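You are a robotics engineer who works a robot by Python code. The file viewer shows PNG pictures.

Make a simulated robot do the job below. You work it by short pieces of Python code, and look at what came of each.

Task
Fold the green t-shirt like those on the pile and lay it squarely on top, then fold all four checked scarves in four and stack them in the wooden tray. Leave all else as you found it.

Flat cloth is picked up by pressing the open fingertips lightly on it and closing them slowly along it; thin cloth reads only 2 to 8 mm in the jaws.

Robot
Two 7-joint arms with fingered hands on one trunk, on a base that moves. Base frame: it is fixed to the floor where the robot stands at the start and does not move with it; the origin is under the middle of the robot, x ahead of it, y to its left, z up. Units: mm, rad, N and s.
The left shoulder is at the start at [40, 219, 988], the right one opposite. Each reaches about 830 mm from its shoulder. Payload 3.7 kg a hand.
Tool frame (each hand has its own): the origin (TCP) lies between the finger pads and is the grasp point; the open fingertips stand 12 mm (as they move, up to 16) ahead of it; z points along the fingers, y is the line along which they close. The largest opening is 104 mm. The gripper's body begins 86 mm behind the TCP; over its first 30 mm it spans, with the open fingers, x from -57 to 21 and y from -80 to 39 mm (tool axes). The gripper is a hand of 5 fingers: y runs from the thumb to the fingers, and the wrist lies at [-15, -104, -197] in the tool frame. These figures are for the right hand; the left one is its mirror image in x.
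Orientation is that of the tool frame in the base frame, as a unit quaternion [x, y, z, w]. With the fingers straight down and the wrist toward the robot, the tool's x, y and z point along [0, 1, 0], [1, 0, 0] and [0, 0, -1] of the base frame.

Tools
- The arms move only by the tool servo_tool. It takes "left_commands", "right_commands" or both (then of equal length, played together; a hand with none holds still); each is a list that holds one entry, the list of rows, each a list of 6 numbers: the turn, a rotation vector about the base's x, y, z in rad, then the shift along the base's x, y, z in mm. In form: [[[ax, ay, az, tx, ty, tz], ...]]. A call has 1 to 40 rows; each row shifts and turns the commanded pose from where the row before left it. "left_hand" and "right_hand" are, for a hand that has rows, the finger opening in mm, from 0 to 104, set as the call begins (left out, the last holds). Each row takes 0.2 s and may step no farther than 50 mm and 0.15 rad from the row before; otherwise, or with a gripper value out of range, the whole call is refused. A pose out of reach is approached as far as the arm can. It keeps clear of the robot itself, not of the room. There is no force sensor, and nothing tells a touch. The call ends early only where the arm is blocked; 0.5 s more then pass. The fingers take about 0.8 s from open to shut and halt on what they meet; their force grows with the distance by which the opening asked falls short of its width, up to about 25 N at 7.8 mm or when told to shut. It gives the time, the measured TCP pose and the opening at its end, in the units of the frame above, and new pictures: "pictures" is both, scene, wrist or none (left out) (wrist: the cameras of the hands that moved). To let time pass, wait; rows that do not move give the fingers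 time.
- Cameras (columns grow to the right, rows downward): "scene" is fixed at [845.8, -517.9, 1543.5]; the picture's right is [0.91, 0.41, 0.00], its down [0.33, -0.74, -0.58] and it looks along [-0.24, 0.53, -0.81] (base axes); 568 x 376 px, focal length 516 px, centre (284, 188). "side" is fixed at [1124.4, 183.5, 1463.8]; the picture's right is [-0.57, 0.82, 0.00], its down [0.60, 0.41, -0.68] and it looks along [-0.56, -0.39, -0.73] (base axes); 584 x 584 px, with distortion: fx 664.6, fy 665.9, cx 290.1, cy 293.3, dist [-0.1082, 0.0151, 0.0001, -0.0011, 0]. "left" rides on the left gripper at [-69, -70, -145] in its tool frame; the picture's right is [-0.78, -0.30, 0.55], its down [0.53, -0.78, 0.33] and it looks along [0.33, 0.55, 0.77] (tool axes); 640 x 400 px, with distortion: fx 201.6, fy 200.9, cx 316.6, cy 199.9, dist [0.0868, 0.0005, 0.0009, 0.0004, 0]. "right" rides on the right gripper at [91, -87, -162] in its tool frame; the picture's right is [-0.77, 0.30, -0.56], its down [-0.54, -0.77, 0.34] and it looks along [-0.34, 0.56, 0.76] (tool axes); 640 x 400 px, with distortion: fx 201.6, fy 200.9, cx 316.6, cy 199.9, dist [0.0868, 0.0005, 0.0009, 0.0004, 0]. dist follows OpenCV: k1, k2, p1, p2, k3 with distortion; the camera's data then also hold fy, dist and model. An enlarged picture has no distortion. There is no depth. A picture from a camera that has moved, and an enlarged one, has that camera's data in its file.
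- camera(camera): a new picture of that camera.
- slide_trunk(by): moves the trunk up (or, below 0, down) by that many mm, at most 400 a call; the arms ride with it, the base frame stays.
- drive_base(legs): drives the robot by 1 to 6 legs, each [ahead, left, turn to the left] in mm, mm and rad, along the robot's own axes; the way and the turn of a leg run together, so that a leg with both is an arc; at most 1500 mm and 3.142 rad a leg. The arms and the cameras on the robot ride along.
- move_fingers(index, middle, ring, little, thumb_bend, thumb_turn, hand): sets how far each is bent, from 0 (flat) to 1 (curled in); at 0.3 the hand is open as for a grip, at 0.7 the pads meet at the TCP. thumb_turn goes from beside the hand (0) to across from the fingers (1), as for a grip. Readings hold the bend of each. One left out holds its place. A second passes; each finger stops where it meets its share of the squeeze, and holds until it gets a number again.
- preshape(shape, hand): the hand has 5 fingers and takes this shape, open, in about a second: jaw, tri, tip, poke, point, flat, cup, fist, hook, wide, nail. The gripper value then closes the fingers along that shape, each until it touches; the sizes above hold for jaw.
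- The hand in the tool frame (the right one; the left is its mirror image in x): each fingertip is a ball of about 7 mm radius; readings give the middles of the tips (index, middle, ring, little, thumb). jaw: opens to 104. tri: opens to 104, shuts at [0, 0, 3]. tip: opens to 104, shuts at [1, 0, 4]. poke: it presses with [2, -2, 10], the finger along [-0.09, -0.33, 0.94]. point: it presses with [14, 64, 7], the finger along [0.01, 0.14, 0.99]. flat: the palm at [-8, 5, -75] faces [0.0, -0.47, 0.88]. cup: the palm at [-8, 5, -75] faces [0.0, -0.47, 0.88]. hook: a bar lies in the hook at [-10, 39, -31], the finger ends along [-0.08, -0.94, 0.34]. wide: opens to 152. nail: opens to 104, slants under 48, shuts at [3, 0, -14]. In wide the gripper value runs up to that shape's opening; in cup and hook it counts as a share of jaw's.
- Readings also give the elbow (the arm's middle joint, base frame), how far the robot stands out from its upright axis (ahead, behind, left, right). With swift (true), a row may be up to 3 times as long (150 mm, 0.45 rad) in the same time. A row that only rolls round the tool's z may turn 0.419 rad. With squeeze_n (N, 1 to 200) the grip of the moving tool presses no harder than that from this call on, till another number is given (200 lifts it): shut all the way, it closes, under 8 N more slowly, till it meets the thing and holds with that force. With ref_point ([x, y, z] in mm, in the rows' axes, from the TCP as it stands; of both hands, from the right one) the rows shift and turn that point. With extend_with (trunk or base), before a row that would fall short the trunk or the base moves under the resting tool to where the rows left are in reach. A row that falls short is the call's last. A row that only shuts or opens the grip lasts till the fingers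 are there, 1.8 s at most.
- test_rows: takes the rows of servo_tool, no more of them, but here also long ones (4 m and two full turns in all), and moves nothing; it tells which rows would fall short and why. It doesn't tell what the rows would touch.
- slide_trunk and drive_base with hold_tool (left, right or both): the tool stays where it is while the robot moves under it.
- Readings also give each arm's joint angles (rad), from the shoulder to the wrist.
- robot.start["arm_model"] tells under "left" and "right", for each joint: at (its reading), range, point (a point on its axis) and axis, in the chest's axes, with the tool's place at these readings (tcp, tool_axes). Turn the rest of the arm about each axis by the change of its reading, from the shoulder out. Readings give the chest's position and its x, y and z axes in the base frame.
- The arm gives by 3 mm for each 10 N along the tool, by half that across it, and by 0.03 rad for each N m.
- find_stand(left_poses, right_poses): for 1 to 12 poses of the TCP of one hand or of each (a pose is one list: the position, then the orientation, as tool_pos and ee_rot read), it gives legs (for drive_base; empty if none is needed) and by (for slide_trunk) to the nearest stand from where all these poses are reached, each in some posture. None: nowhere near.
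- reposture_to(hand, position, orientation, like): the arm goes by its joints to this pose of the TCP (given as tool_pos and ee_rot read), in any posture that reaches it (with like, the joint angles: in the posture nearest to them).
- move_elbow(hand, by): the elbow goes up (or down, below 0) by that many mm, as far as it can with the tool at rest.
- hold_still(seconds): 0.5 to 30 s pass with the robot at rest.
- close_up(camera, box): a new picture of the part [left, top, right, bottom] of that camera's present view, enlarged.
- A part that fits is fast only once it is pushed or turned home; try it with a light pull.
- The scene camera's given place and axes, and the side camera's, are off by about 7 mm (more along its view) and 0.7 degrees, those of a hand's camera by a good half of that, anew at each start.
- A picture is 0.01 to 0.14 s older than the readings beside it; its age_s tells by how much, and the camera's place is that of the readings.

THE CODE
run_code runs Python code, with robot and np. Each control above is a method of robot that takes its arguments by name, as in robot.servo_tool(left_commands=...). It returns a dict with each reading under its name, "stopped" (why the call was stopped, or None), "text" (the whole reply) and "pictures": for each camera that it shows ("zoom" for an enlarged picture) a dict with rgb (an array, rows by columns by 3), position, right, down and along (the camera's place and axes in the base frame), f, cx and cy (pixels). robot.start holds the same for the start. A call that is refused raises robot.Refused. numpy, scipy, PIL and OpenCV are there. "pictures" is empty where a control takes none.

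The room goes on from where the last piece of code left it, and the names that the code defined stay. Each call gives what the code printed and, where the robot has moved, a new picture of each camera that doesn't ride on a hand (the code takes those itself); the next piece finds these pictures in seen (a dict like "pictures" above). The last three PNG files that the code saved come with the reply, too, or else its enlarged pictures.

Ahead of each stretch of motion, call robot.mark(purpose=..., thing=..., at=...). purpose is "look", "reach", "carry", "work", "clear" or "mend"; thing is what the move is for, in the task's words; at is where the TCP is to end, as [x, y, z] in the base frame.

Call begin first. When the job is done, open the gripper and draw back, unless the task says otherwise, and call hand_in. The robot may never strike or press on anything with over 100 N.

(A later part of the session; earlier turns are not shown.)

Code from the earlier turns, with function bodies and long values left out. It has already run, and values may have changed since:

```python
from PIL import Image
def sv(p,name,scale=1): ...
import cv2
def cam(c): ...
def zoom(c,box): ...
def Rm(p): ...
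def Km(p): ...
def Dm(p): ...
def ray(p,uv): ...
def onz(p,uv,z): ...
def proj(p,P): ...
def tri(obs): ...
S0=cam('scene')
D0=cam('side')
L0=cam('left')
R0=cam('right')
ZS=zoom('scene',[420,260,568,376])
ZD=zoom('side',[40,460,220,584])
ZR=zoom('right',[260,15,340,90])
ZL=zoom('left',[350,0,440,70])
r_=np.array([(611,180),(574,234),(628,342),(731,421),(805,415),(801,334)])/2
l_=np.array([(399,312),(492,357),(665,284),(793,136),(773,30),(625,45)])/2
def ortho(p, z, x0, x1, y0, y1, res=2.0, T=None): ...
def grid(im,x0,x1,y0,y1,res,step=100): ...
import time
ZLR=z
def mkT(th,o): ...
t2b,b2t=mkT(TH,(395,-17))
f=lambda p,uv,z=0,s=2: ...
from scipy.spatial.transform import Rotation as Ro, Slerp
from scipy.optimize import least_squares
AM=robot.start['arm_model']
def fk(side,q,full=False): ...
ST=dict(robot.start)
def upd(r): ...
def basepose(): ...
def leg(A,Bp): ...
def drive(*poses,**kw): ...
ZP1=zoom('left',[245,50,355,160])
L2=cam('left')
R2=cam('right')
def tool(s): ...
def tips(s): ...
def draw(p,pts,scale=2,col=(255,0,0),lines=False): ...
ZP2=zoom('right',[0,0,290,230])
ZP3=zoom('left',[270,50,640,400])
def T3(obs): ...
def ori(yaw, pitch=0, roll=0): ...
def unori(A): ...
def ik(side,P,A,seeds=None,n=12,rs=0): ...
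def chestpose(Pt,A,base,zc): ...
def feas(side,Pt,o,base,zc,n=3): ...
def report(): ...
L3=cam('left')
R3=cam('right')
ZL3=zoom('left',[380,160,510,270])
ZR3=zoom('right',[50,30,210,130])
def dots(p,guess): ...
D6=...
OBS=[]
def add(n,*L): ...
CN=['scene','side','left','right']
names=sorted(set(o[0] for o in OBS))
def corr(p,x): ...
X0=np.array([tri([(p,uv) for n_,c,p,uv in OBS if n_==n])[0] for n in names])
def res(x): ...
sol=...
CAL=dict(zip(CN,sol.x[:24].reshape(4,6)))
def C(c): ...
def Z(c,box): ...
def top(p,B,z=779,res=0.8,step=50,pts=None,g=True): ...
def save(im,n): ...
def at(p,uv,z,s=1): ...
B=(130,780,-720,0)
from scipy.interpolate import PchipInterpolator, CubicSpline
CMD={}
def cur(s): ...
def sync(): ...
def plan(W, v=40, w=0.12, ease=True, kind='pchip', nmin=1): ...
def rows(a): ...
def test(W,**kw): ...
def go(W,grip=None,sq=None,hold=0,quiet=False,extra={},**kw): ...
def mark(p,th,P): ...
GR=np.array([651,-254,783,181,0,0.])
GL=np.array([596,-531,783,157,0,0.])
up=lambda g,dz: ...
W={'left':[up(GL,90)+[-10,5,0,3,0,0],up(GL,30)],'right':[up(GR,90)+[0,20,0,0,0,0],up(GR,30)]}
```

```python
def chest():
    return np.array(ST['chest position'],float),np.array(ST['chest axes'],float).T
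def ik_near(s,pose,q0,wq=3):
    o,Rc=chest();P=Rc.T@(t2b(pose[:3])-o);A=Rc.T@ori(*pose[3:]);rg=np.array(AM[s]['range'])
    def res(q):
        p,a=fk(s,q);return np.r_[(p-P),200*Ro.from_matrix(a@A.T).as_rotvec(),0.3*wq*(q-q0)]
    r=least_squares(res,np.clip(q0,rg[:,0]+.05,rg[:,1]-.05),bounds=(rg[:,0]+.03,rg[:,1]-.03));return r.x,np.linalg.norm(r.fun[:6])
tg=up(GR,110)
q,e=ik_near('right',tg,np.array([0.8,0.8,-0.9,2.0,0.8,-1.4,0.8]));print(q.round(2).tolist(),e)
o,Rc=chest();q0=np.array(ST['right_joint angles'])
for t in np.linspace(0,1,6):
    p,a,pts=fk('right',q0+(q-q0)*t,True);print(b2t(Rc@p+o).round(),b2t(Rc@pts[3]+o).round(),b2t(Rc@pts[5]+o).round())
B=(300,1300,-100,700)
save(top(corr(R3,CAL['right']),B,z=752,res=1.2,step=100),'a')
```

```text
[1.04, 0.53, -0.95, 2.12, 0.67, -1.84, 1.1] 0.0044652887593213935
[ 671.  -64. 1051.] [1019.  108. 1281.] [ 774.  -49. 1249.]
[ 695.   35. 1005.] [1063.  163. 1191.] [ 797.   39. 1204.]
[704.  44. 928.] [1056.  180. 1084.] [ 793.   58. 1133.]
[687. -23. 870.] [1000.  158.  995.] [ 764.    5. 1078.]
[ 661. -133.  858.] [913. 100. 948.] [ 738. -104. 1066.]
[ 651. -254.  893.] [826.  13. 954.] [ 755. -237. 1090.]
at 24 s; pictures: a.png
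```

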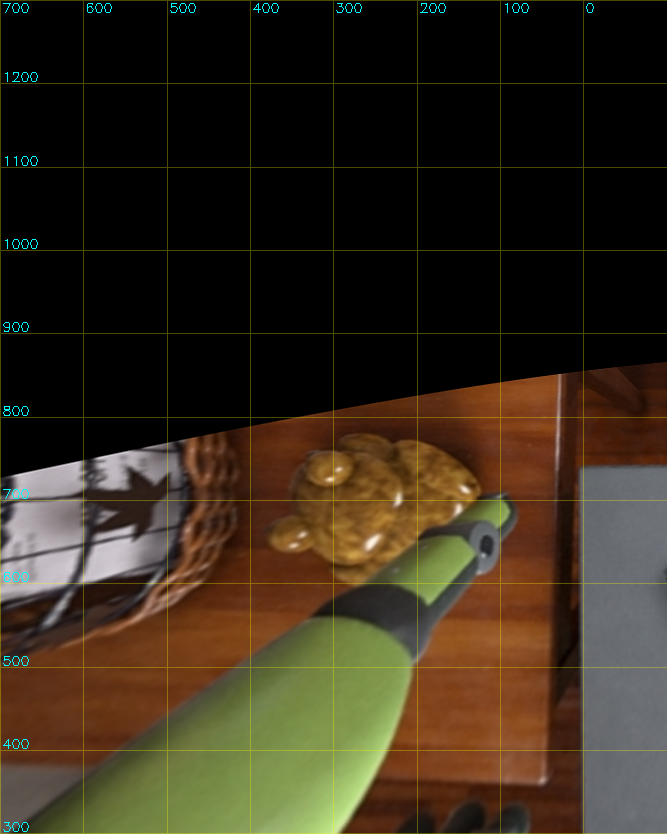

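```python
mark('reach','green t-shirt',GL)
go({'left':[up(GL,130)+[-15,10,0,5,0,0],up(GL,30)],'right':[(662,-160,1030,180,0,0),(655,-235,1000,181,0,0)]},grip=32,v=45)
def repose(s,pose,like=None):
    kw={} if like is None else {'like':[float(x) for x in like]}
    r=upd(robot.reposture_to(hand=s,position=t2b(np.array(pose[:3],float)).tolist(),orientation=Ro.from_matrix(ori(*pose[3:])).as_quat().tolist(),**kw));CMD[s]=np.array(pose,float);return r
tg=up(GR,90)
q,e=ik_near('right',tg,np.array([0.9,0.8,-1.0,2.1,0.9,-1.5,1.0]));print(q.round(2).tolist(),e)
mark('reach','green t-shirt',GR)
repose('right',tg,q)
report();print(ST['left_fingertips'],ST['right_fingertips'])
```

```text
left [ 596.6 -532.6  814.2  156.7   -0.1   -0.2] err [ 0.6 -1.6  1.2 -0.3 -0.1 -0.2] w 31.5 t 26.1
right [ 655.8 -236.5 1001.7  180.6   -0.1    0.1] err [ 0.8 -1.5  1.7 -0.4 -0.1  0.1] w 32.5 t 26.1
[1.08, 0.6, -1.06, 2.12, 0.68, -1.74, 1.16] 0.003152596796552676
Traceback (most recent call last):
  File "code22", line 10, in <module>
    repose('right',tg,q)
    ~~~~~~^^^^^^^^^^^^^^
  File "code22", line 6, in repose
    r=upd(robot.reposture_to(hand=s,position=t2b(np.array(pose[:3],float)).tolist(),orientation=Ro.from_matrix(ori(*pose[3:])).as_quat().tolist(),**kw));CMD[s]=np.array(pose,float);return r
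          ~~~~~~~~~~~~~~~~~~^^^^^^^^^^^^^^^^^^^^^^^^^^^^^^^^^^^^^^^^^^^^^^^^^^^^^^^^^^^^^^^^^^^^^^^^^^^^^^^^^^^^^^^^^^^^^^^^^^^^^^^^^^^^^^^^^^^^^^^^^^^
Refused: it found no way there; nothing moved
at 26 s; pictures: scene, side
```

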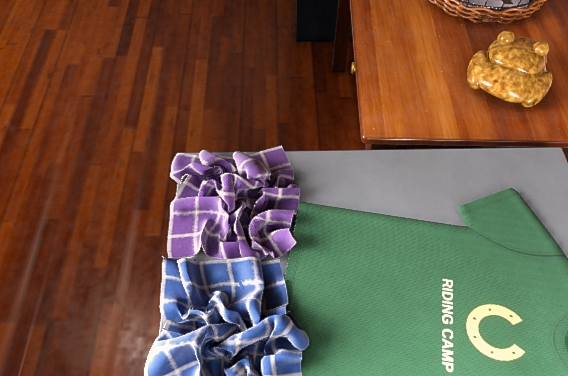

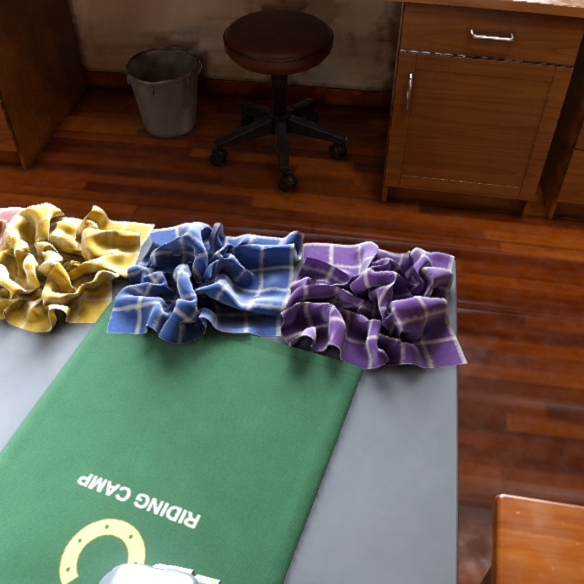

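```python
report();print(ST['left_fingertips'],ST['right_fingertips'])
o,Rc=chest();q0=np.array(ST['right_joint angles'])
def swing(s,q0,q):
    P=np.array([b2t(Rc@fk(s,q0+(q-q0)*t)[0]+o) for t in np.linspace(0,1,21)])
    a,b=P[0],P[-1];tt=np.clip((P-a)@(b-a)/((b-a)@(b-a)),0,1);d=np.linalg.norm(P-a-tt[:,None]*(b-a),axis=1)
    return d.max().round(),(min(a[2],b[2])-P[:,2].min()).round(),P[:,1].max().round(),P[:,2].min().round()
for tg in [up(GR,90),up(GR,50),up(GR,90)+[0,80,0,0,0,0],up(GR,90)+[0,140,0,0,0,0]]:
    for seed in ([0.5,0.5,-0.5,2.1,0.2,-1.9,0.8],[0.9,0.8,-1.0,2.1,0.9,-1.5,1.0],[1.5,1.0,-1.5,2.1,1.3,-1.2,1.2],[2.2,1.0,-2.2,2.1,1.6,-1.0,1.3]):
        q,e=ik_near('right',tg,np.array(seed));print(tg[:3],q.round(2).tolist(),swing('right',q0,q))
```

```text
left [ 596.6 -532.6  814.2] [156.7  -0.1  -0.2] w 31.5 q [0.68, 0.67, -0.6, 1.9, 0.77, -1.4, 0.34] elbow [ 893. -764.  897.]
right [ 655.8 -236.5 1001.7] [180.6  -0.1   0.1] w 32.5 q [-0.76, 2.51, 1.02, 2.09, 1.46, -1.1, 1.42] elbow [ 887.   36. 1272.]
base [1113.  -360.4  179.1] chest z 1085.4 t 26.1
[[-6.5, 22.4, 3.0], [11.2, 22.8, 4.3], [26.3, 23.9, 0.2], [42.9, 25.9, -12.5], [0.6, -24.1, 2.5]] [[5.6, 23.6, 3.8], [-11.1, 23.0, 3.5], [-26.4, 23.0, -0.5], [-43.0, 26.0, -12.7], [-0.1, -24.9, 3.0]]
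[ 651. -254.  873.] [0.71, 0.29, -0.6, 2.12, 0.32, -1.98, 0.72] (np.float64(366.0), np.float64(57.0), np.float64(120.0), np.float64(816.0))
[ 651. -254.  873.] [1.08, 0.6, -1.06, 2.12, 0.68, -1.74, 1.16] (np.float64(336.0), np.float64(30.0), np.float64(93.0), np.float64(843.0))
[ 651. -254.  873.] [1.54, 0.69, -1.6, 2.12, 0.89, -1.45, 1.45] (np.float64(318.0), np.float64(10.0), np.float64(78.0), np.float64(863.0))
[ 651. -254.  873.] [2.01, 0.58, -2.14, 2.12, 1.02, -1.1, 1.71] (np.float64(298.0), np.float64(2.0), np.float64(60.0), np.float64(871.0))
[ 651. -254.  833.] [0.61, 0.32, -0.63, 2.11, 0.26, -1.86, 0.72] (np.float64(369.0), np.float64(47.0), np.float64(122.0), np.float64(786.0))
[ 651. -254.  833.] [0.99, 0.61, -1.1, 2.11, 0.59, -1.66, 1.16] (np.float64(344.0), np.float64(23.0), np.float64(99.0), np.float64(810.0))
[ 651. -254.  833.] [1.45, 0.69, -1.63, 2.11, 0.78, -1.41, 1.47] (np.float64(328.0), np.float64(6.0), np.float64(86.0), np.float64(827.0))
[ 651. -254.  833.] [1.89, 0.57, -2.15, 2.11, 0.89, -1.11, 1.76] (np.float64(308.0), np.float64(1.0), np.float64(69.0), np.float64(832.0))
[ 651. -174.  873.] [0.62, 0.48, -0.42, 2.18, 0.47, -1.9, 0.61] (np.float64(299.0), np.float64(26.0), np.float64(108.0), np.float64(847.0))
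[ 651. -174.  873.] [1.01, 0.86, -0.96, 2.18, 0.78, -1.59, 1.03] (np.float64(282.0), np.float64(9.0), np.float64(85.0), np.float64(864.0))
[ 651. -174.  873.] [1.52, 0.96, -1.57, 2.18, 0.91, -1.33, 1.27] (np.float64(285.0), np.float64(3.0), np.float64(83.0), np.float64(870.0))
[ 651. -174.  873.] [2.06, 0.84, -2.21, 2.18, 0.99, -1.02, 1.51] (np.float64(279.0), np.float64(3.0), np.float64(73.0), np.float64(870.0))
[ 651. -114.  873.] [0.55, 0.61, -0.26, 2.16, 0.59, -1.82, 0.52] (np.float64(244.0), np.float64(10.0), np.float64(104.0), np.float64(863.0))
[ 651. -114.  873.] [0.95, 1.05, -0.89, 2.17, 0.87, -1.45, 0.92] (np.float64(231.0), np.float64(1.0), np.float64(84.0), np.float64(872.0))
[ 651. -114.  873.] [1.51, 1.14, -1.55, 2.17, 0.96, -1.22, 1.1] (np.float64(244.0), np.float64(0.0), np.float64(93.0), np.float64(873.0))
[ 651. -114.  873.] [2.11, 1.04, -2.28, 2.17, 1.01, -0.95, 1.3] (np.float64(246.0), np.float64(3.0), np.float64(91.0), np.float64(870.0))
at 26 s; pictures: none, as the robot has not moved
```

```python
S0c=corr(S0,CAL['scene']);R3c=corr(R3,CAL['right'])
print('ears',b2t(tri([(S0c,np.array((1265,95))/2.5),(R3c,np.array((768,648))/2)])[0]),b2t(tri([(S0c,np.array((1352,118))/2.5),(R3c,np.array((733,716))/2)])[0]))
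for tg in [(u,v,z,180,0,0) for u in(650,590) for v in(-110,-70,-30) for z in (950,)]:
    for seed in ([0.9,1.0,-0.9,2.1,0.9,-1.5,1.0],[1.5,1.0,-1.5,2.1,1.3,-1.2,1.2]):
        q,e=ik_near('right',np.array(tg,float),np.array(seed));print(tg[:3],q.round(2).tolist(),swing('right',q0,q))
```

```text
ears [678.1 249.8 838.5] [742.7 216.3 837.5]
(650, -110, 950) [1.12, 1.01, -0.8, 2.14, 1.03, -1.64, 0.89] (np.float64(208.0), np.float64(10.0), np.float64(81.0), np.float64(940.0))
(650, -110, 950) [1.67, 1.13, -1.46, 2.14, 1.16, -1.36, 1.03] (np.float64(215.0), np.float64(9.0), np.float64(85.0), np.float64(941.0))
(650, -70, 950) [1.08, 1.12, -0.75, 2.11, 1.09, -1.55, 0.79] (np.float64(177.0), np.float64(3.0), np.float64(85.0), np.float64(947.0))
(650, -70, 950) [1.65, 1.24, -1.44, 2.11, 1.2, -1.31, 0.9] (np.float64(191.0), np.float64(5.0), np.float64(96.0), np.float64(945.0))
(650, -30, 950) [1.03, 1.23, -0.72, 2.06, 1.15, -1.46, 0.69] (np.float64(150.0), np.float64(0.0), np.float64(92.0), np.float64(950.0))
(650, -30, 950) [1.63, 1.33, -1.43, 2.06, 1.24, -1.26, 0.76] (np.float64(171.0), np.float64(3.0), np.float64(110.0), np.float64(947.0))
(590, -110, 950) [1.18, 0.88, -0.85, 1.9, 0.97, -1.59, 0.77] (np.float64(252.0), np.float64(19.0), np.float64(115.0), np.float64(931.0))
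(590, -110, 950) [1.67, 1.01, -1.49, 1.9, 1.17, -1.3, 0.93] (np.float64(249.0), np.float64(18.0), np.float64(109.0), np.float64(932.0))
(590, -70, 950) [1.15, 0.97, -0.81, 1.87, 1.02, -1.53, 0.68] (np.float64(224.0), np.float64(11.0), np.float64(122.0), np.float64(939.0))
(590, -70, 950) [1.65, 1.09, -1.48, 1.87, 1.2, -1.26, 0.81] (np.float64(225.0), np.float64(14.0), np.float64(120.0), np.float64(936.0))
(590, -30, 950) [1.12, 1.05, -0.77, 1.83, 1.07, -1.47, 0.58] (np.float64(199.0), np.float64(6.0), np.float64(130.0), np.float64(944.0))
(590, -30, 950) [1.64, 1.17, -1.46, 1.83, 1.24, -1.22, 0.69] (np.float64(204.0), np.float64(11.0), np.float64(132.0), np.float64(939.0))
at 26 s; pictures: none, as the robot has not moved
```

```python
mark('reach','green t-shirt',GR)
tg=np.array((655,-70,950,180,0,0.));q,e=ik_near('right',tg,np.array([1.0,1.1,-0.8,2.1,1.05,-1.55,0.85]))
repose('right',tg,q);print(cur('right'),ST['right_joint angles']);CMD['right']=cur('right')
go({'right':[up(GR,90)+[0,30,0,0,0,0],up(GR,30)]},v=45)
report()
La=C('left');Ra=C('right');sv(La,'a.png',2);sv(Ra,'b.png',2)
```

```text
[654.9 -69.6 949.9 179.8  -0.2  -0.1] [1.061, 1.121, -0.726, 2.131, 1.089, -1.574, 0.799]
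right [ 650.7 -255.   813.   181.     0.2    0.3] err [-0.3 -1.   0.   0.   0.2  0.3] w 32.5 t 31.8
left [ 596.8 -532.6  814.2] [156.7  -0.1  -0.2] w 31.5 q [0.68, 0.67, -0.61, 1.9, 0.77, -1.4, 0.34] elbow [ 892. -765.  898.]
right [ 650.7 -255.   813. ] [181.    0.2   0.3] w 32.5 q [0.94, 0.61, -1.11, 2.1, 0.53, -1.63, 1.16] elbow [853.  30. 934.]
base [1111.7 -359.1  179.2] chest z 1085.2 t 31.8
at 32 s; pictures: scene, side, a.png, b.png
```

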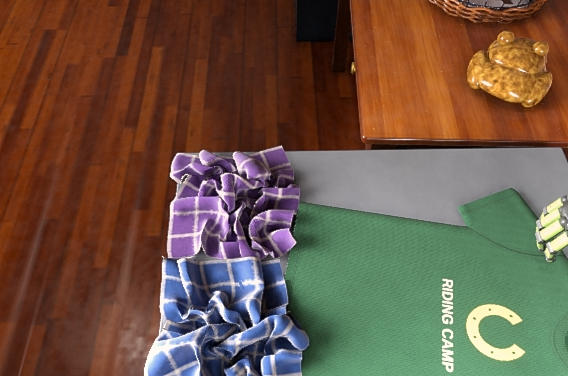

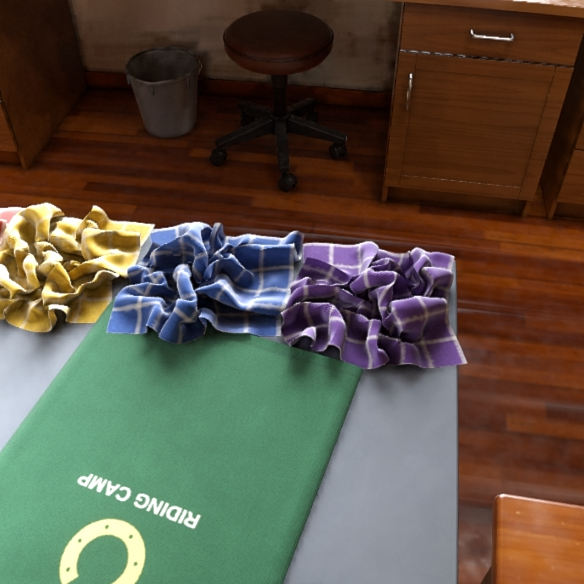

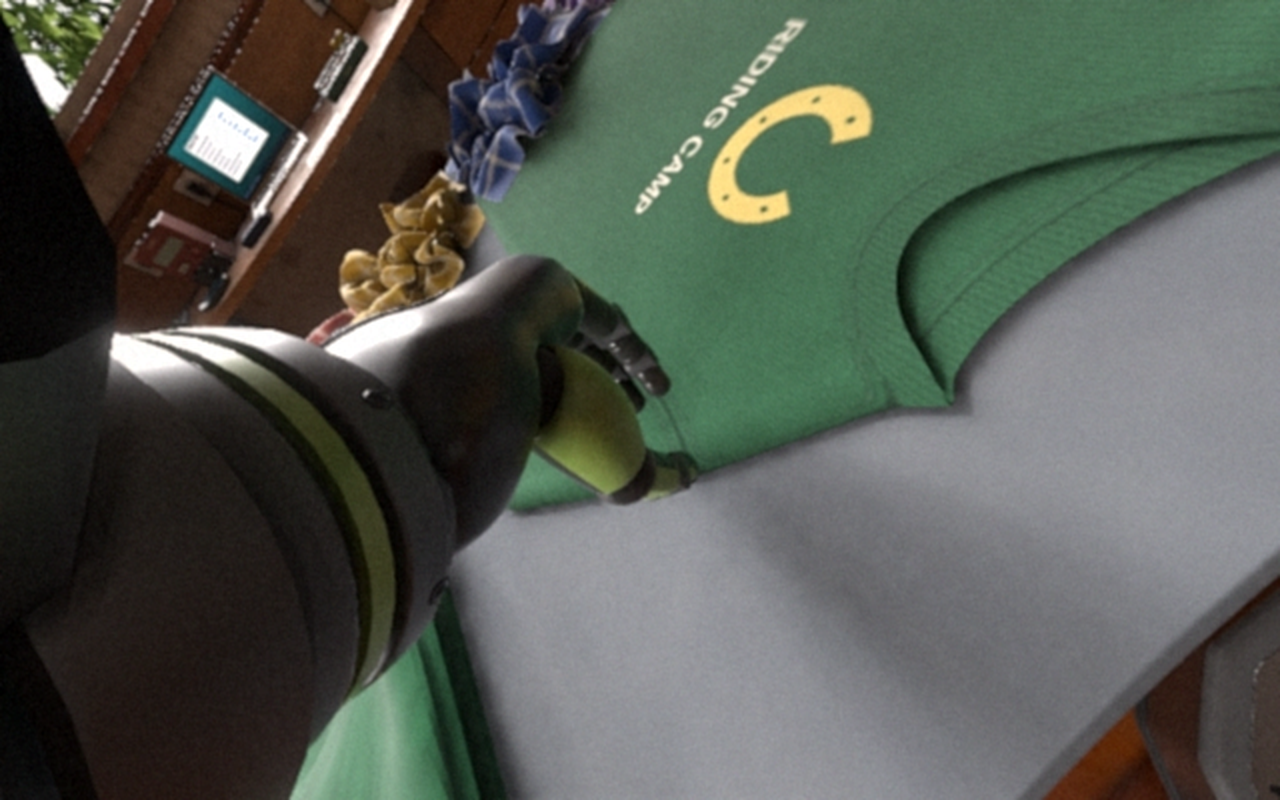

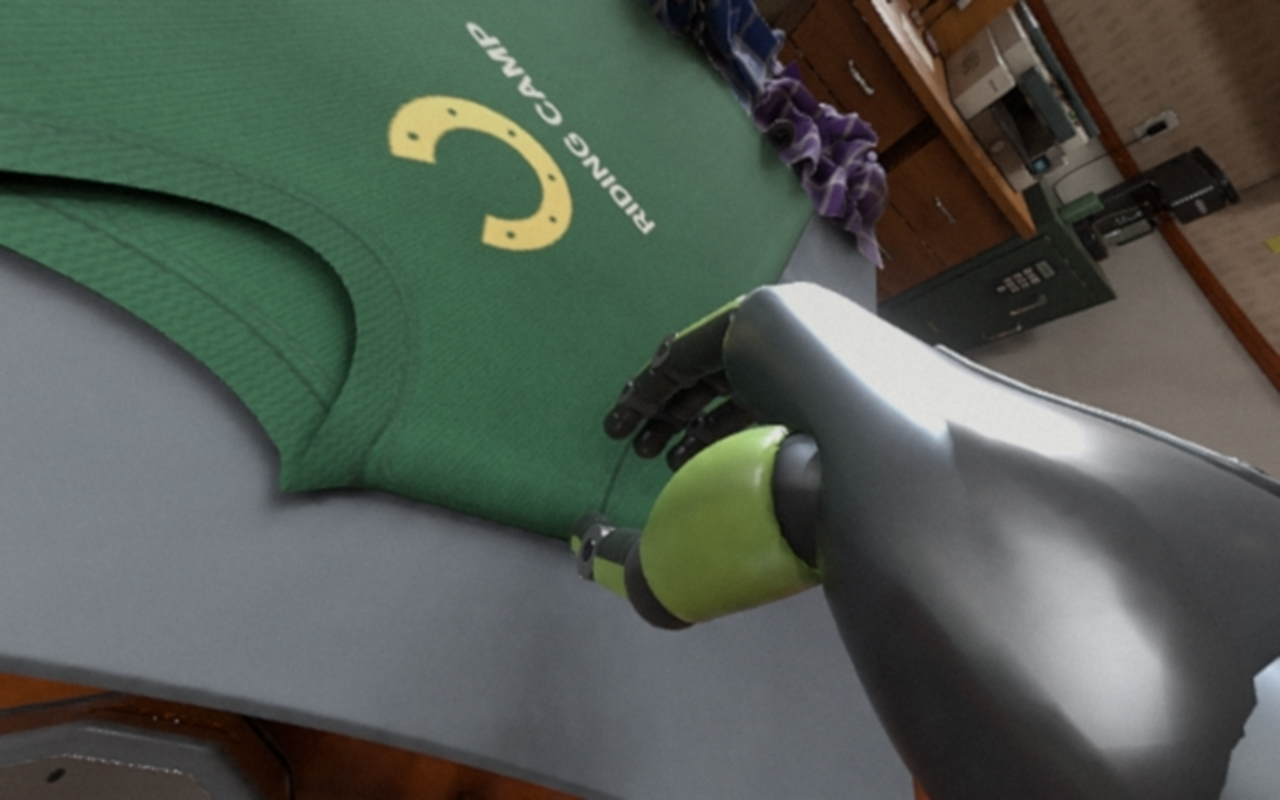

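```python
for nm,p,uv in(('L',La,[(851,120),(816,99),(763,117),(730,164),(733,205),(765,208)]),('R',Ra,[(520,232),(554,214),(551,177),(511,133),(447,112),(413,136)])):
    print(nm,[b2t(tri([(p,(np.array(q)+.5)/2-.5),(corr(ZS,CAL['scene']),o_[3])])[0]).round(1).tolist() for q,o_ in zip(uv,OBS[:6])][::2])
go({'left':[up(GL,8)],'right':[up(GR,8)]},v=12)
print(ST['left_fingertips'],ST['right_fingertips'])
go({'left':[up(GL,3)],'right':[up(GR,3)]},v=5)
print(ST['left_fingertips'],ST['right_fingertips'])
```

```text
L [[548.3, -345.0, 781.6], [490.6, -347.7, 782.7], [507.2, -398.7, 774.7]]
R [[546.4, -346.3, 783.2], [490.7, -350.7, 780.7], [506.3, -403.9, 779.3]]
left [ 596.9 -532.4  794.   156.7    0.1   -0.2] err [ 0.9 -1.4  3.  -0.3  0.1 -0.2] w 31.5 t 32.7
right [ 651.4 -254.4  791.7  181.     0.2    0.3] err [ 0.4 -0.4  0.7  0.   0.2  0.3] w 32.5 t 32.7
[[-6.5, 22.4, 3.0], [11.2, 22.8, 4.3], [26.3, 23.9, 0.2], [42.9, 25.9, -12.5], [0.6, -24.1, 2.5]] [[5.6, 23.6, 3.8], [-11.1, 23.0, 3.5], [-26.4, 23.0, -0.5], [-43.0, 26.0, -12.7], [-0.1, -24.9, 3.0]]
left [ 596.5 -532.2  793.5  156.9    0.6   -0.3] err [ 0.5 -1.2  7.5 -0.1  0.6 -0.3] w 31.1 t 33.4
right [ 650.4 -254.2  789.8  181.     0.6    0.4] err [-0.6 -0.2  3.8  0.   0.6  0.4] w 33.2 t 33.4
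[[-5.9, 22.2, 3.3], [11.1, 22.0, 4.0], [26.3, 23.9, 0.2], [42.9, 25.9, -12.5], [0.6, -24.1, 2.5]] [[6.3, 21.3, 3.7], [-11.1, 21.2, 3.4], [-26.4, 23.0, -0.5], [-43.0, 26.0, -12.7], [-0.1, -24.9, 3.0]]
at 34 s; pictures: scene, side
```

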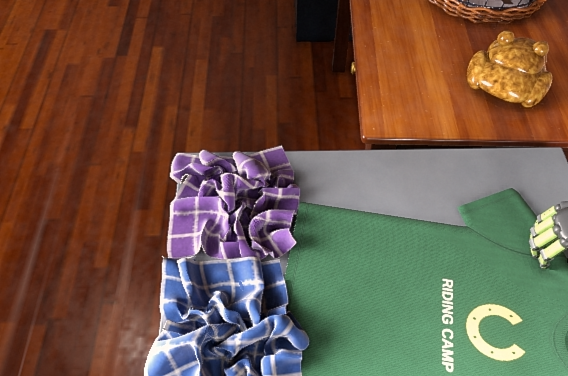

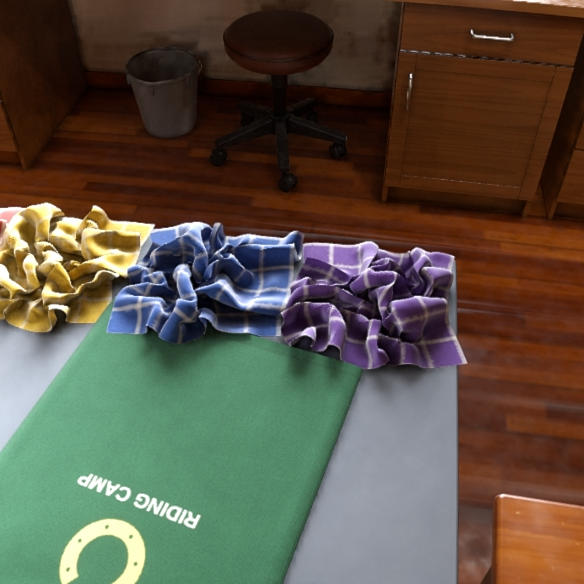

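```python
t0=time.time()
go({'left':[up(GL,7)],'right':[up(GR,4.5)]},grip=0,sq=7,hold=4)
print(ST['left_fingertips'],ST['right_fingertips'],time.time()-t0)
def hands(names=('left','right'),box={'left':[250,130,450,300],'right':[220,150,420,320]}):
    ims=[Z(c,box[c])['rgb'] for c in names];save(np.hstack(ims).astype(np.uint8),'h')
hands()
```

```text
left [ 596.2 -531.8  794.9  156.7    0.3   -0.2] err [ 0.2 -0.8  4.9 -0.3  0.3 -0.2] w 0.0 t 35.1
right [ 649.6 -254.5  790.5  181.     0.5    0.6] err [-1.4 -0.5  3.   0.   0.5  0.6] w 0.0 t 35.1
[[-6.5, 5.2, 4.6], [10.8, 3.6, 5.3], [28.1, 0.7, 1.3], [42.6, 3.8, -11.8], [-0.8, -8.5, 4.9]] [[5.8, 4.3, 4.0], [-11.1, 5.3, 4.0], [-27.6, 0.5, -0.5], [-43.7, 3.7, -11.9], [-0.2, -10.5, 3.1]] 21.51229190826416
at 36 s; pictures: scene, side, h.png
```

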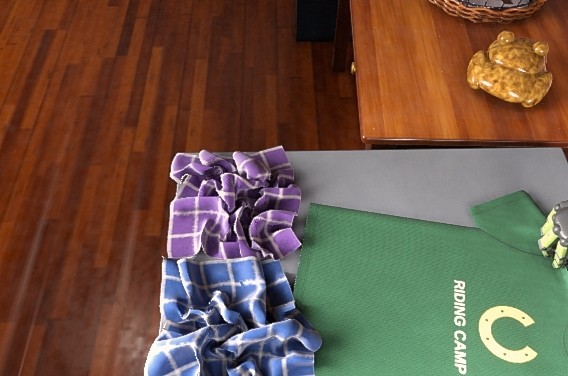

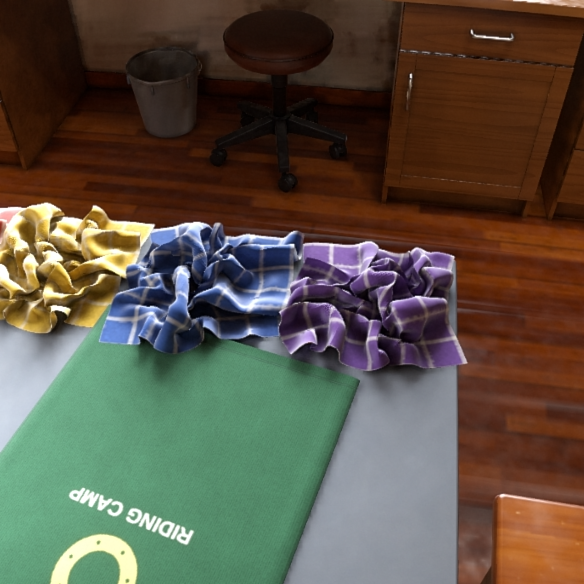

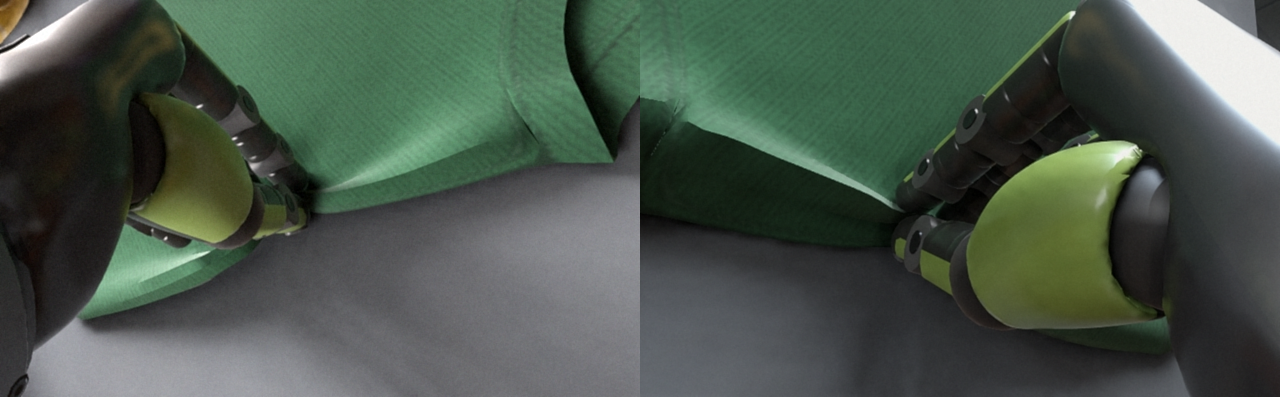

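```python
mark('work','green t-shirt',up(GL,45))
t0=time.time()
go({'left':[up(GL,45)+[5,0,0,0,0,0]],'right':[up(GR,42)+[5,0,0,0,0,0]]},grip=0,sq=200,v=12)
print(ST['left_fingertips'],ST['right_fingertips'],time.time()-t0)
hands()
```

```text
left [ 602.3 -532.   829.7  156.9   -0.    -0.2] err [ 1.3 -1.   1.7 -0.1 -0.  -0.2] w 0.0 t 37.2
right [ 656.  -254.7  825.   181.     0.2    0.3] err [-0.  -0.7  0.   0.   0.2  0.3] w 0.0 t 37.2
[[-6.0, -2.3, 3.3], [13.9, 6.5, 5.5], [27.1, -0.1, 0.9], [42.8, 2.3, -11.4], [3.0, 2.0, 2.1]] [[7.4, 2.5, 4.0], [-9.8, 2.2, 3.7], [-27.6, 0.5, -0.5], [-43.2, 1.6, -11.7], [0.3, -8.0, 2.8]] 16.5511155128479
at 38 s; pictures: scene, side, h.png
```

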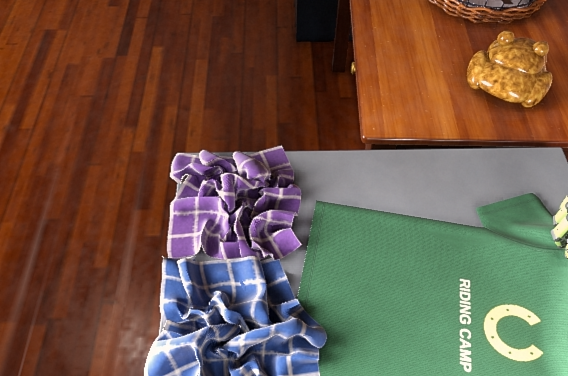

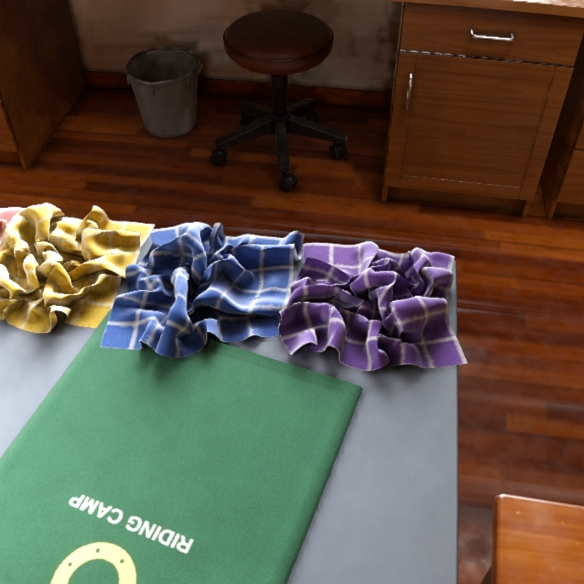

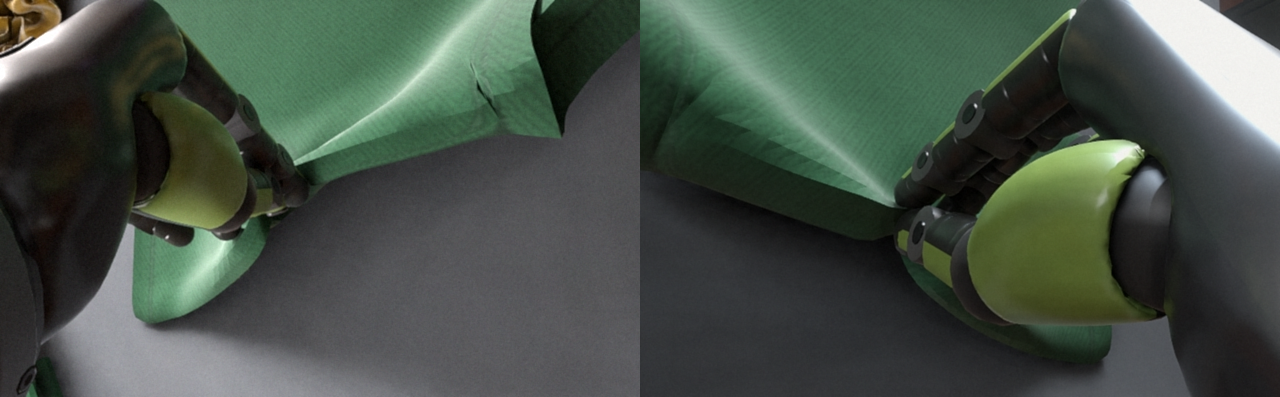

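```python
ax=np.array([-0.981,0.195,0,0,0,0])
def pk(g,f,z,p): 
    x=np.array(g,float)+f*ax;x[2]=z;x[4]=p;return x
seq=[(85,950,15),(200,1080,35),(265,1200,50),(265,1280,58)]
W={'left':[pk(GL,*s_) for s_ in seq],'right':[pk(GR,*s_) for s_ in seq]}
r=test(W,v=32)
```

```text
19 rows: every row is in reach
left fingertips at the last pose, as now bent (base frame): [[903.0, -302.0, 1278.0], [898.0, -322.0, 1284.0], [905.0, -335.0, 1281.0], [915.0, -351.0, 1290.0], [902.0, -311.0, 1282.0]]
right fingertips at the last pose, as now bent (base frame): [[834.0, -42.0, 1281.0], [826.0, -27.0, 1281.0], [823.0, -9.0, 1280.0], [824.0, 9.0, 1288.0], [837.0, -33.0, 1272.0]]
at 38 s; pictures: scene, side
```

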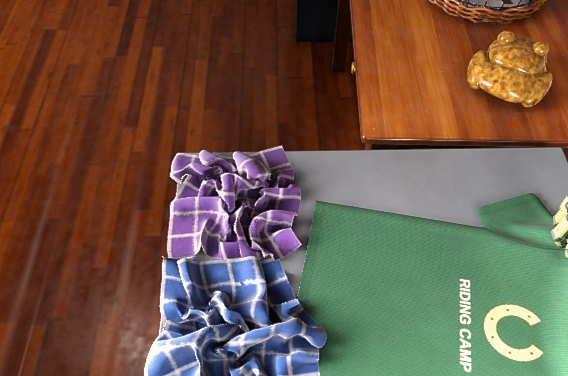

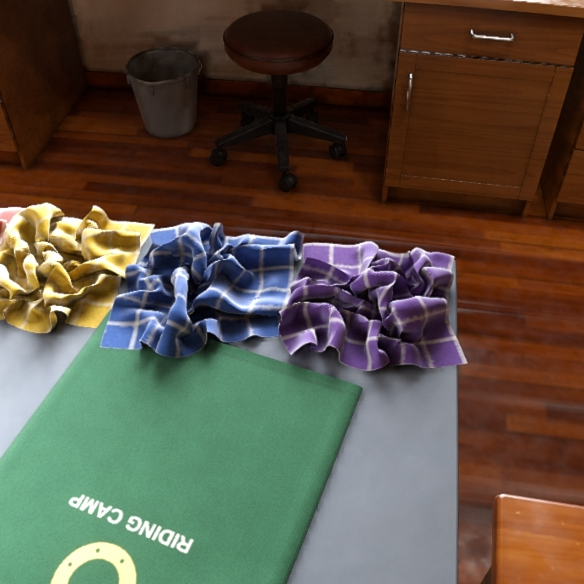

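```python
mark('work','green t-shirt',W['left'][-1])
t0=time.time()
go(W,v=32)
print(ST['left_fingertips'],ST['right_fingertips'],time.time()-t0)
def both(n='h',s=1):
    global La,Ra
    La=C('left');Ra=C('right');im=np.vstack([La['rgb'],Ra['rgb']]).astype(np.uint8)
    save(cv2.resize(im,None,fx=1.5,fy=1.5,interpolation=cv2.INTER_CUBIC),n)
both()
```

```text
left [ 337.3 -480.9 1282.2  156.5   58.     0.2] err [ 1.3 -1.6  2.2 -0.5  0.   0.2] w 0.0 t 43.0
right [ 390.8 -202.5 1280.3  181.3   58.    -0.3] err [-0.2 -0.1  0.3  0.3  0.  -0.3] w 0.0 t 43.0
[[-6.6, -1.1, 3.7], [13.9, 6.5, 5.5], [27.1, -0.1, 0.9], [42.8, 2.3, -11.4], [2.8, 2.3, 1.0]] [[7.4, 2.5, 4.0], [-9.8, 2.2, 3.7], [-27.6, 0.5, -0.5], [-43.2, 1.6, -11.7], [0.3, -8.0, 2.8]] 42.362995862960815
at 44 s; pictures: scene, side, h.png
```

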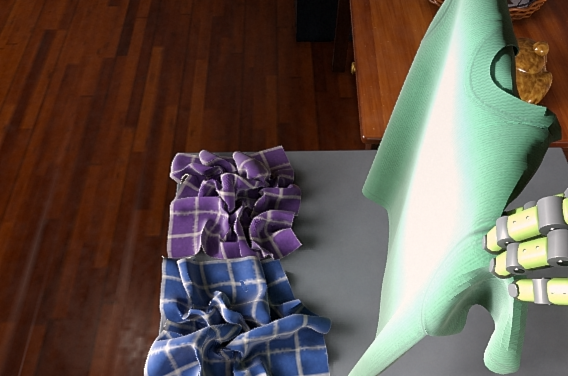

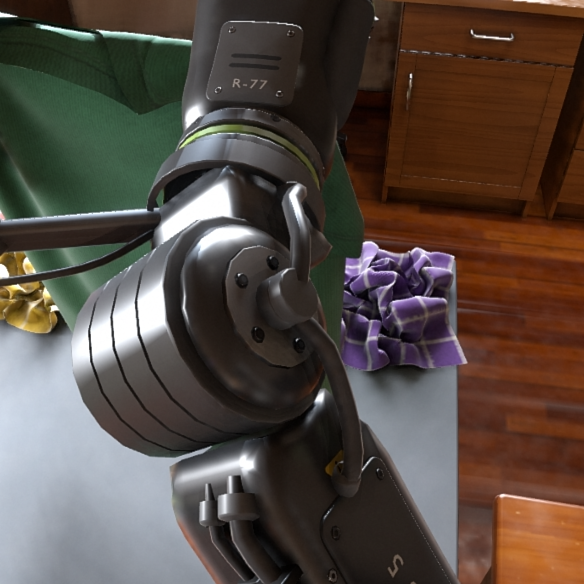

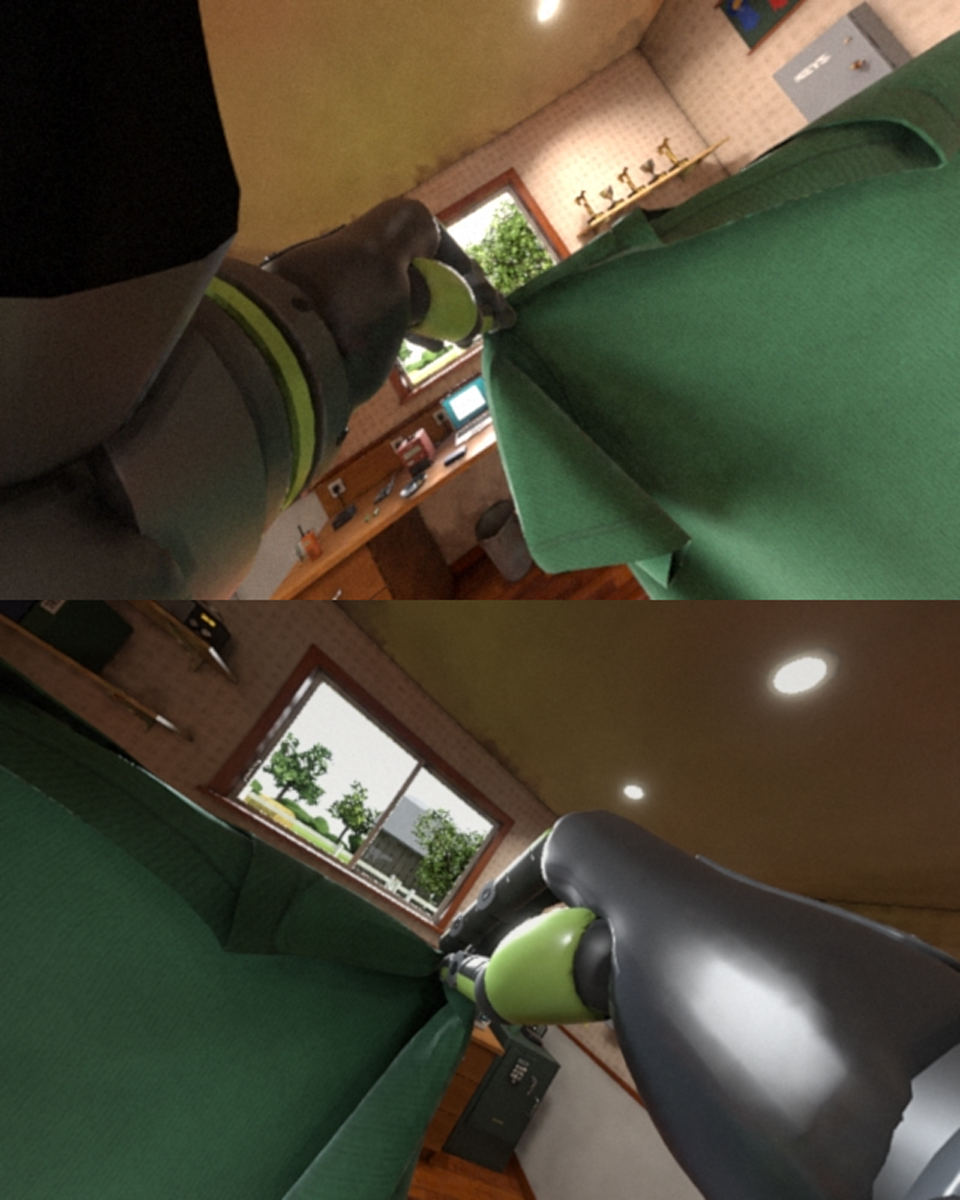

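```python
HS=142
def pair(u,v,z,p,hs=HS,toe=12,yaw=180):
    c,s=np.cos(np.radians(yaw)),np.sin(np.radians(yaw))
    return (u-s*hs,v+c*hs,z,yaw-toe,p,0),(u+s*hs,v-c*hs,z,yaw+toe,p,0)
def PW(L): return {'left':[x[0] for x in L],'right':[x[1] for x in L]}
W=PW([pair(560,-345,1280,45),pair(740,-345,1250,30),pair(795,-345,1200,22),pair(795,-345,1130,15)])
r=test(W,v=36)
B=(-50,450,-720,50);save(top(C('scene'),B),'a')
```

```text
17 rows: every row is in reach
left fingertips at the last pose, as now bent (base frame): [[1322.0, -114.0, 1128.0], [1320.0, -135.0, 1128.0], [1329.0, -146.0, 1130.0], [1334.0, -161.0, 1143.0], [1322.0, -123.0, 1131.0]]
right fingertips at the last pose, as now bent (base frame): [[1202.0, 130.0, 1127.0], [1192.0, 144.0, 1127.0], [1184.0, 160.0, 1130.0], [1176.0, 173.0, 1142.0], [1206.0, 142.0, 1125.0]]
at 47 s; pictures: scene, side, a.png
```

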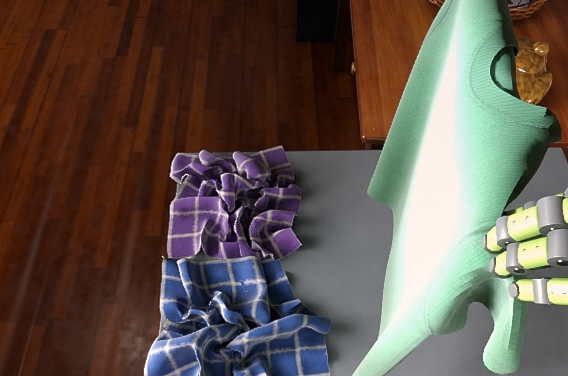

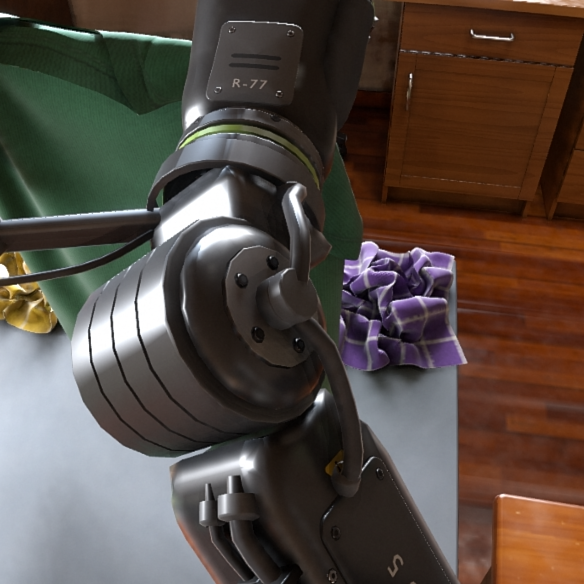

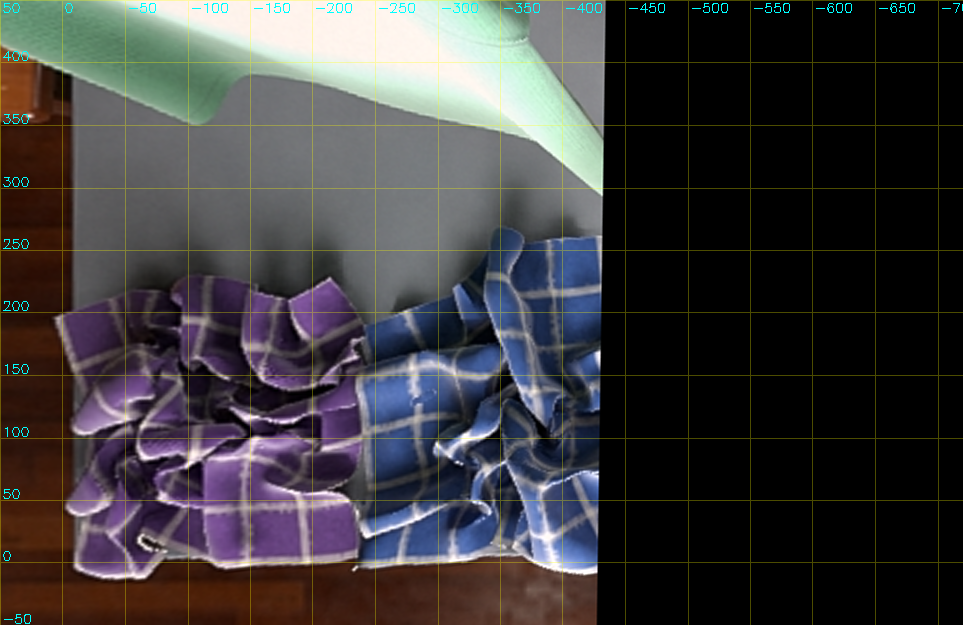

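```python
VC=-335
W=PW([pair(560,VC,1280,45),pair(740,VC,1250,30),pair(795,VC,1200,22),pair(795,VC,1130,15)])
mark('work','green t-shirt',W['left'][-1])
t0=time.time();go(W,v=34);print(time.time()-t0);report();both()
```

```text
left [ 795.9 -477.9 1132.   168.    14.9   -0.1] err [ 0.9 -0.9  2.  -0.  -0.1 -0.1] w 0.0 t 52.1
right [ 794.7 -193.1 1130.3  192.4   15.4    0.3] err [-0.3 -0.1  0.3  0.4  0.4  0.3] w 0.0 t 52.1
38.53673601150513
left [ 795.9 -477.9 1132. ] [168.   14.9  -0.1] w 0.0 q [2.13, 0.84, -1.06, 2.43, 1.62, -1.75, 1.43] elbow [ 879. -800. 1215.]
right [ 794.7 -193.1 1130.3] [192.4  15.4   0.3] w 0.0 q [2.02, 1.01, -0.95, 2.45, 1.63, -1.71, 1.23] elbow [ 919.  122. 1175.]
base [1111.7 -359.1  179.2] chest z 1086.1 t 52.1
at 53 s; pictures: scene, side, h.png
```

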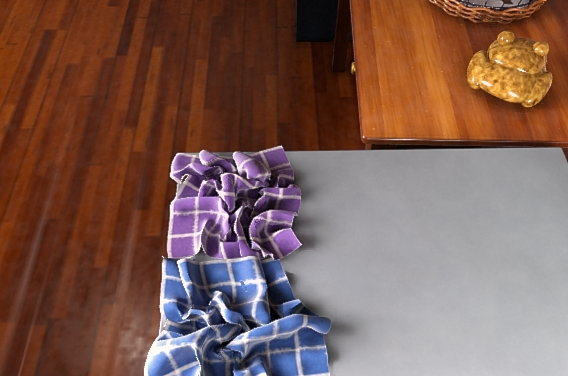

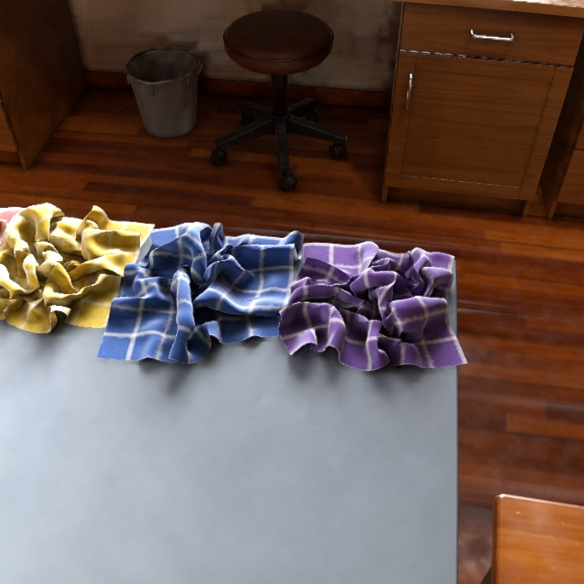

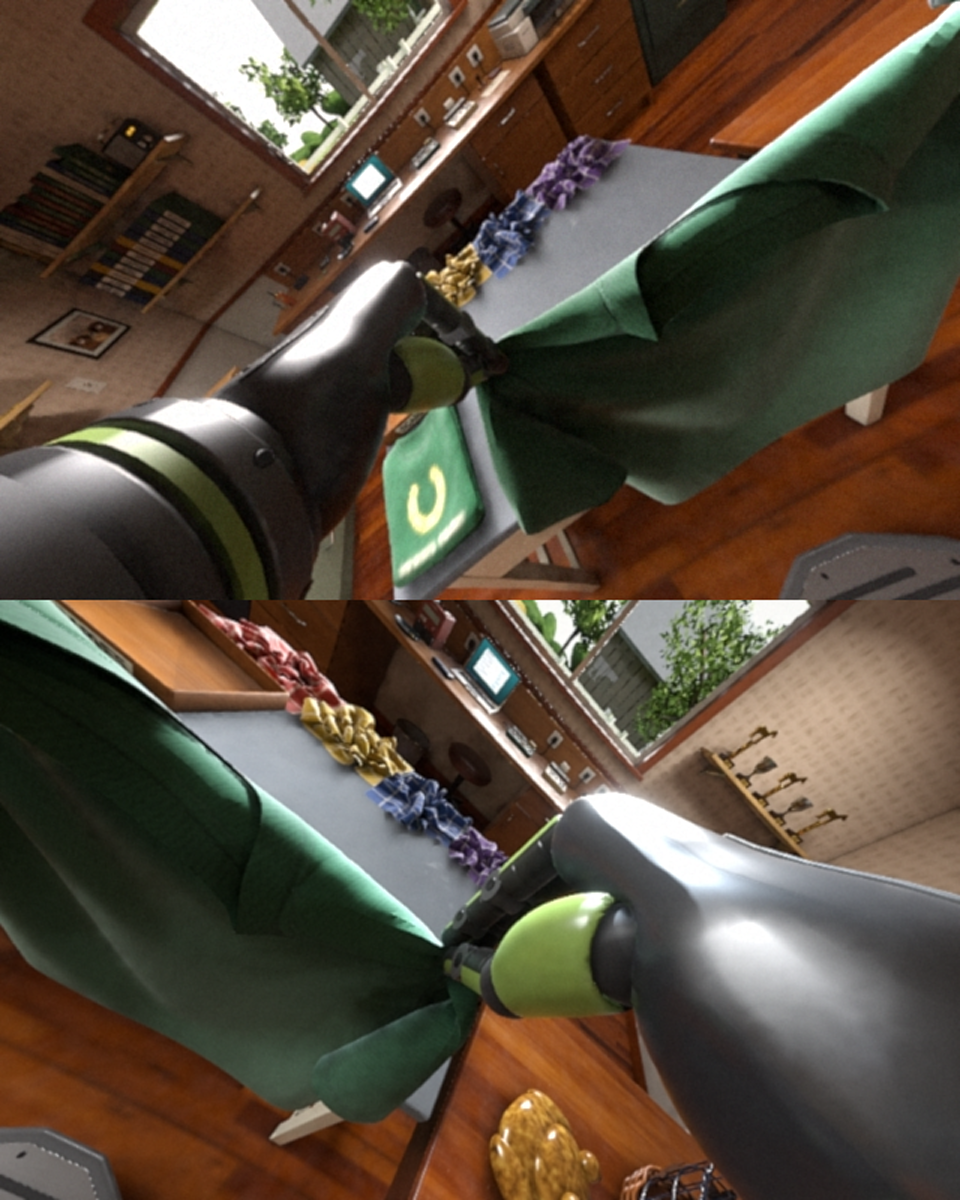

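```python
print('leg foot',at(La,[(847,412),(868,423),(884,417)],0,1.5),at(Ra,[(271,538),(281,545)],0,1.5))
print('far right leg',at(corr(R2,CAL['right']),[(347,510),(362,516)],0,2))
W=PW([pair(750,VC,1025,12),pair(660,VC,960,10)])
mark('work','green t-shirt',W['left'][-1])
go(W,v=32);both()
```

```text
leg foot [[669.7 -68.    0. ]
 [703.4 -64.2   0. ]
 [706.5 -32.2   0. ]] [[715.9 -50.    0. ]
 [717.  -15.3   0. ]]
far right leg [[ 688.6 -924.     0. ]
 [ 719.2 -924.1    0. ]]
left [ 785.1 -477.6 1090.8  168.    13.9   -0.3] err [125.1  -0.6 130.8   0.    3.9  -0.3] w 0.0 t 55.0
right [ 784.5 -192.9 1095.2  192.6   14.2   -0.1] err [124.5   0.1 135.2   0.6   4.2  -0.1] w 0.0 t 55.0
at 56 s; pictures: scene, side, h.png
```

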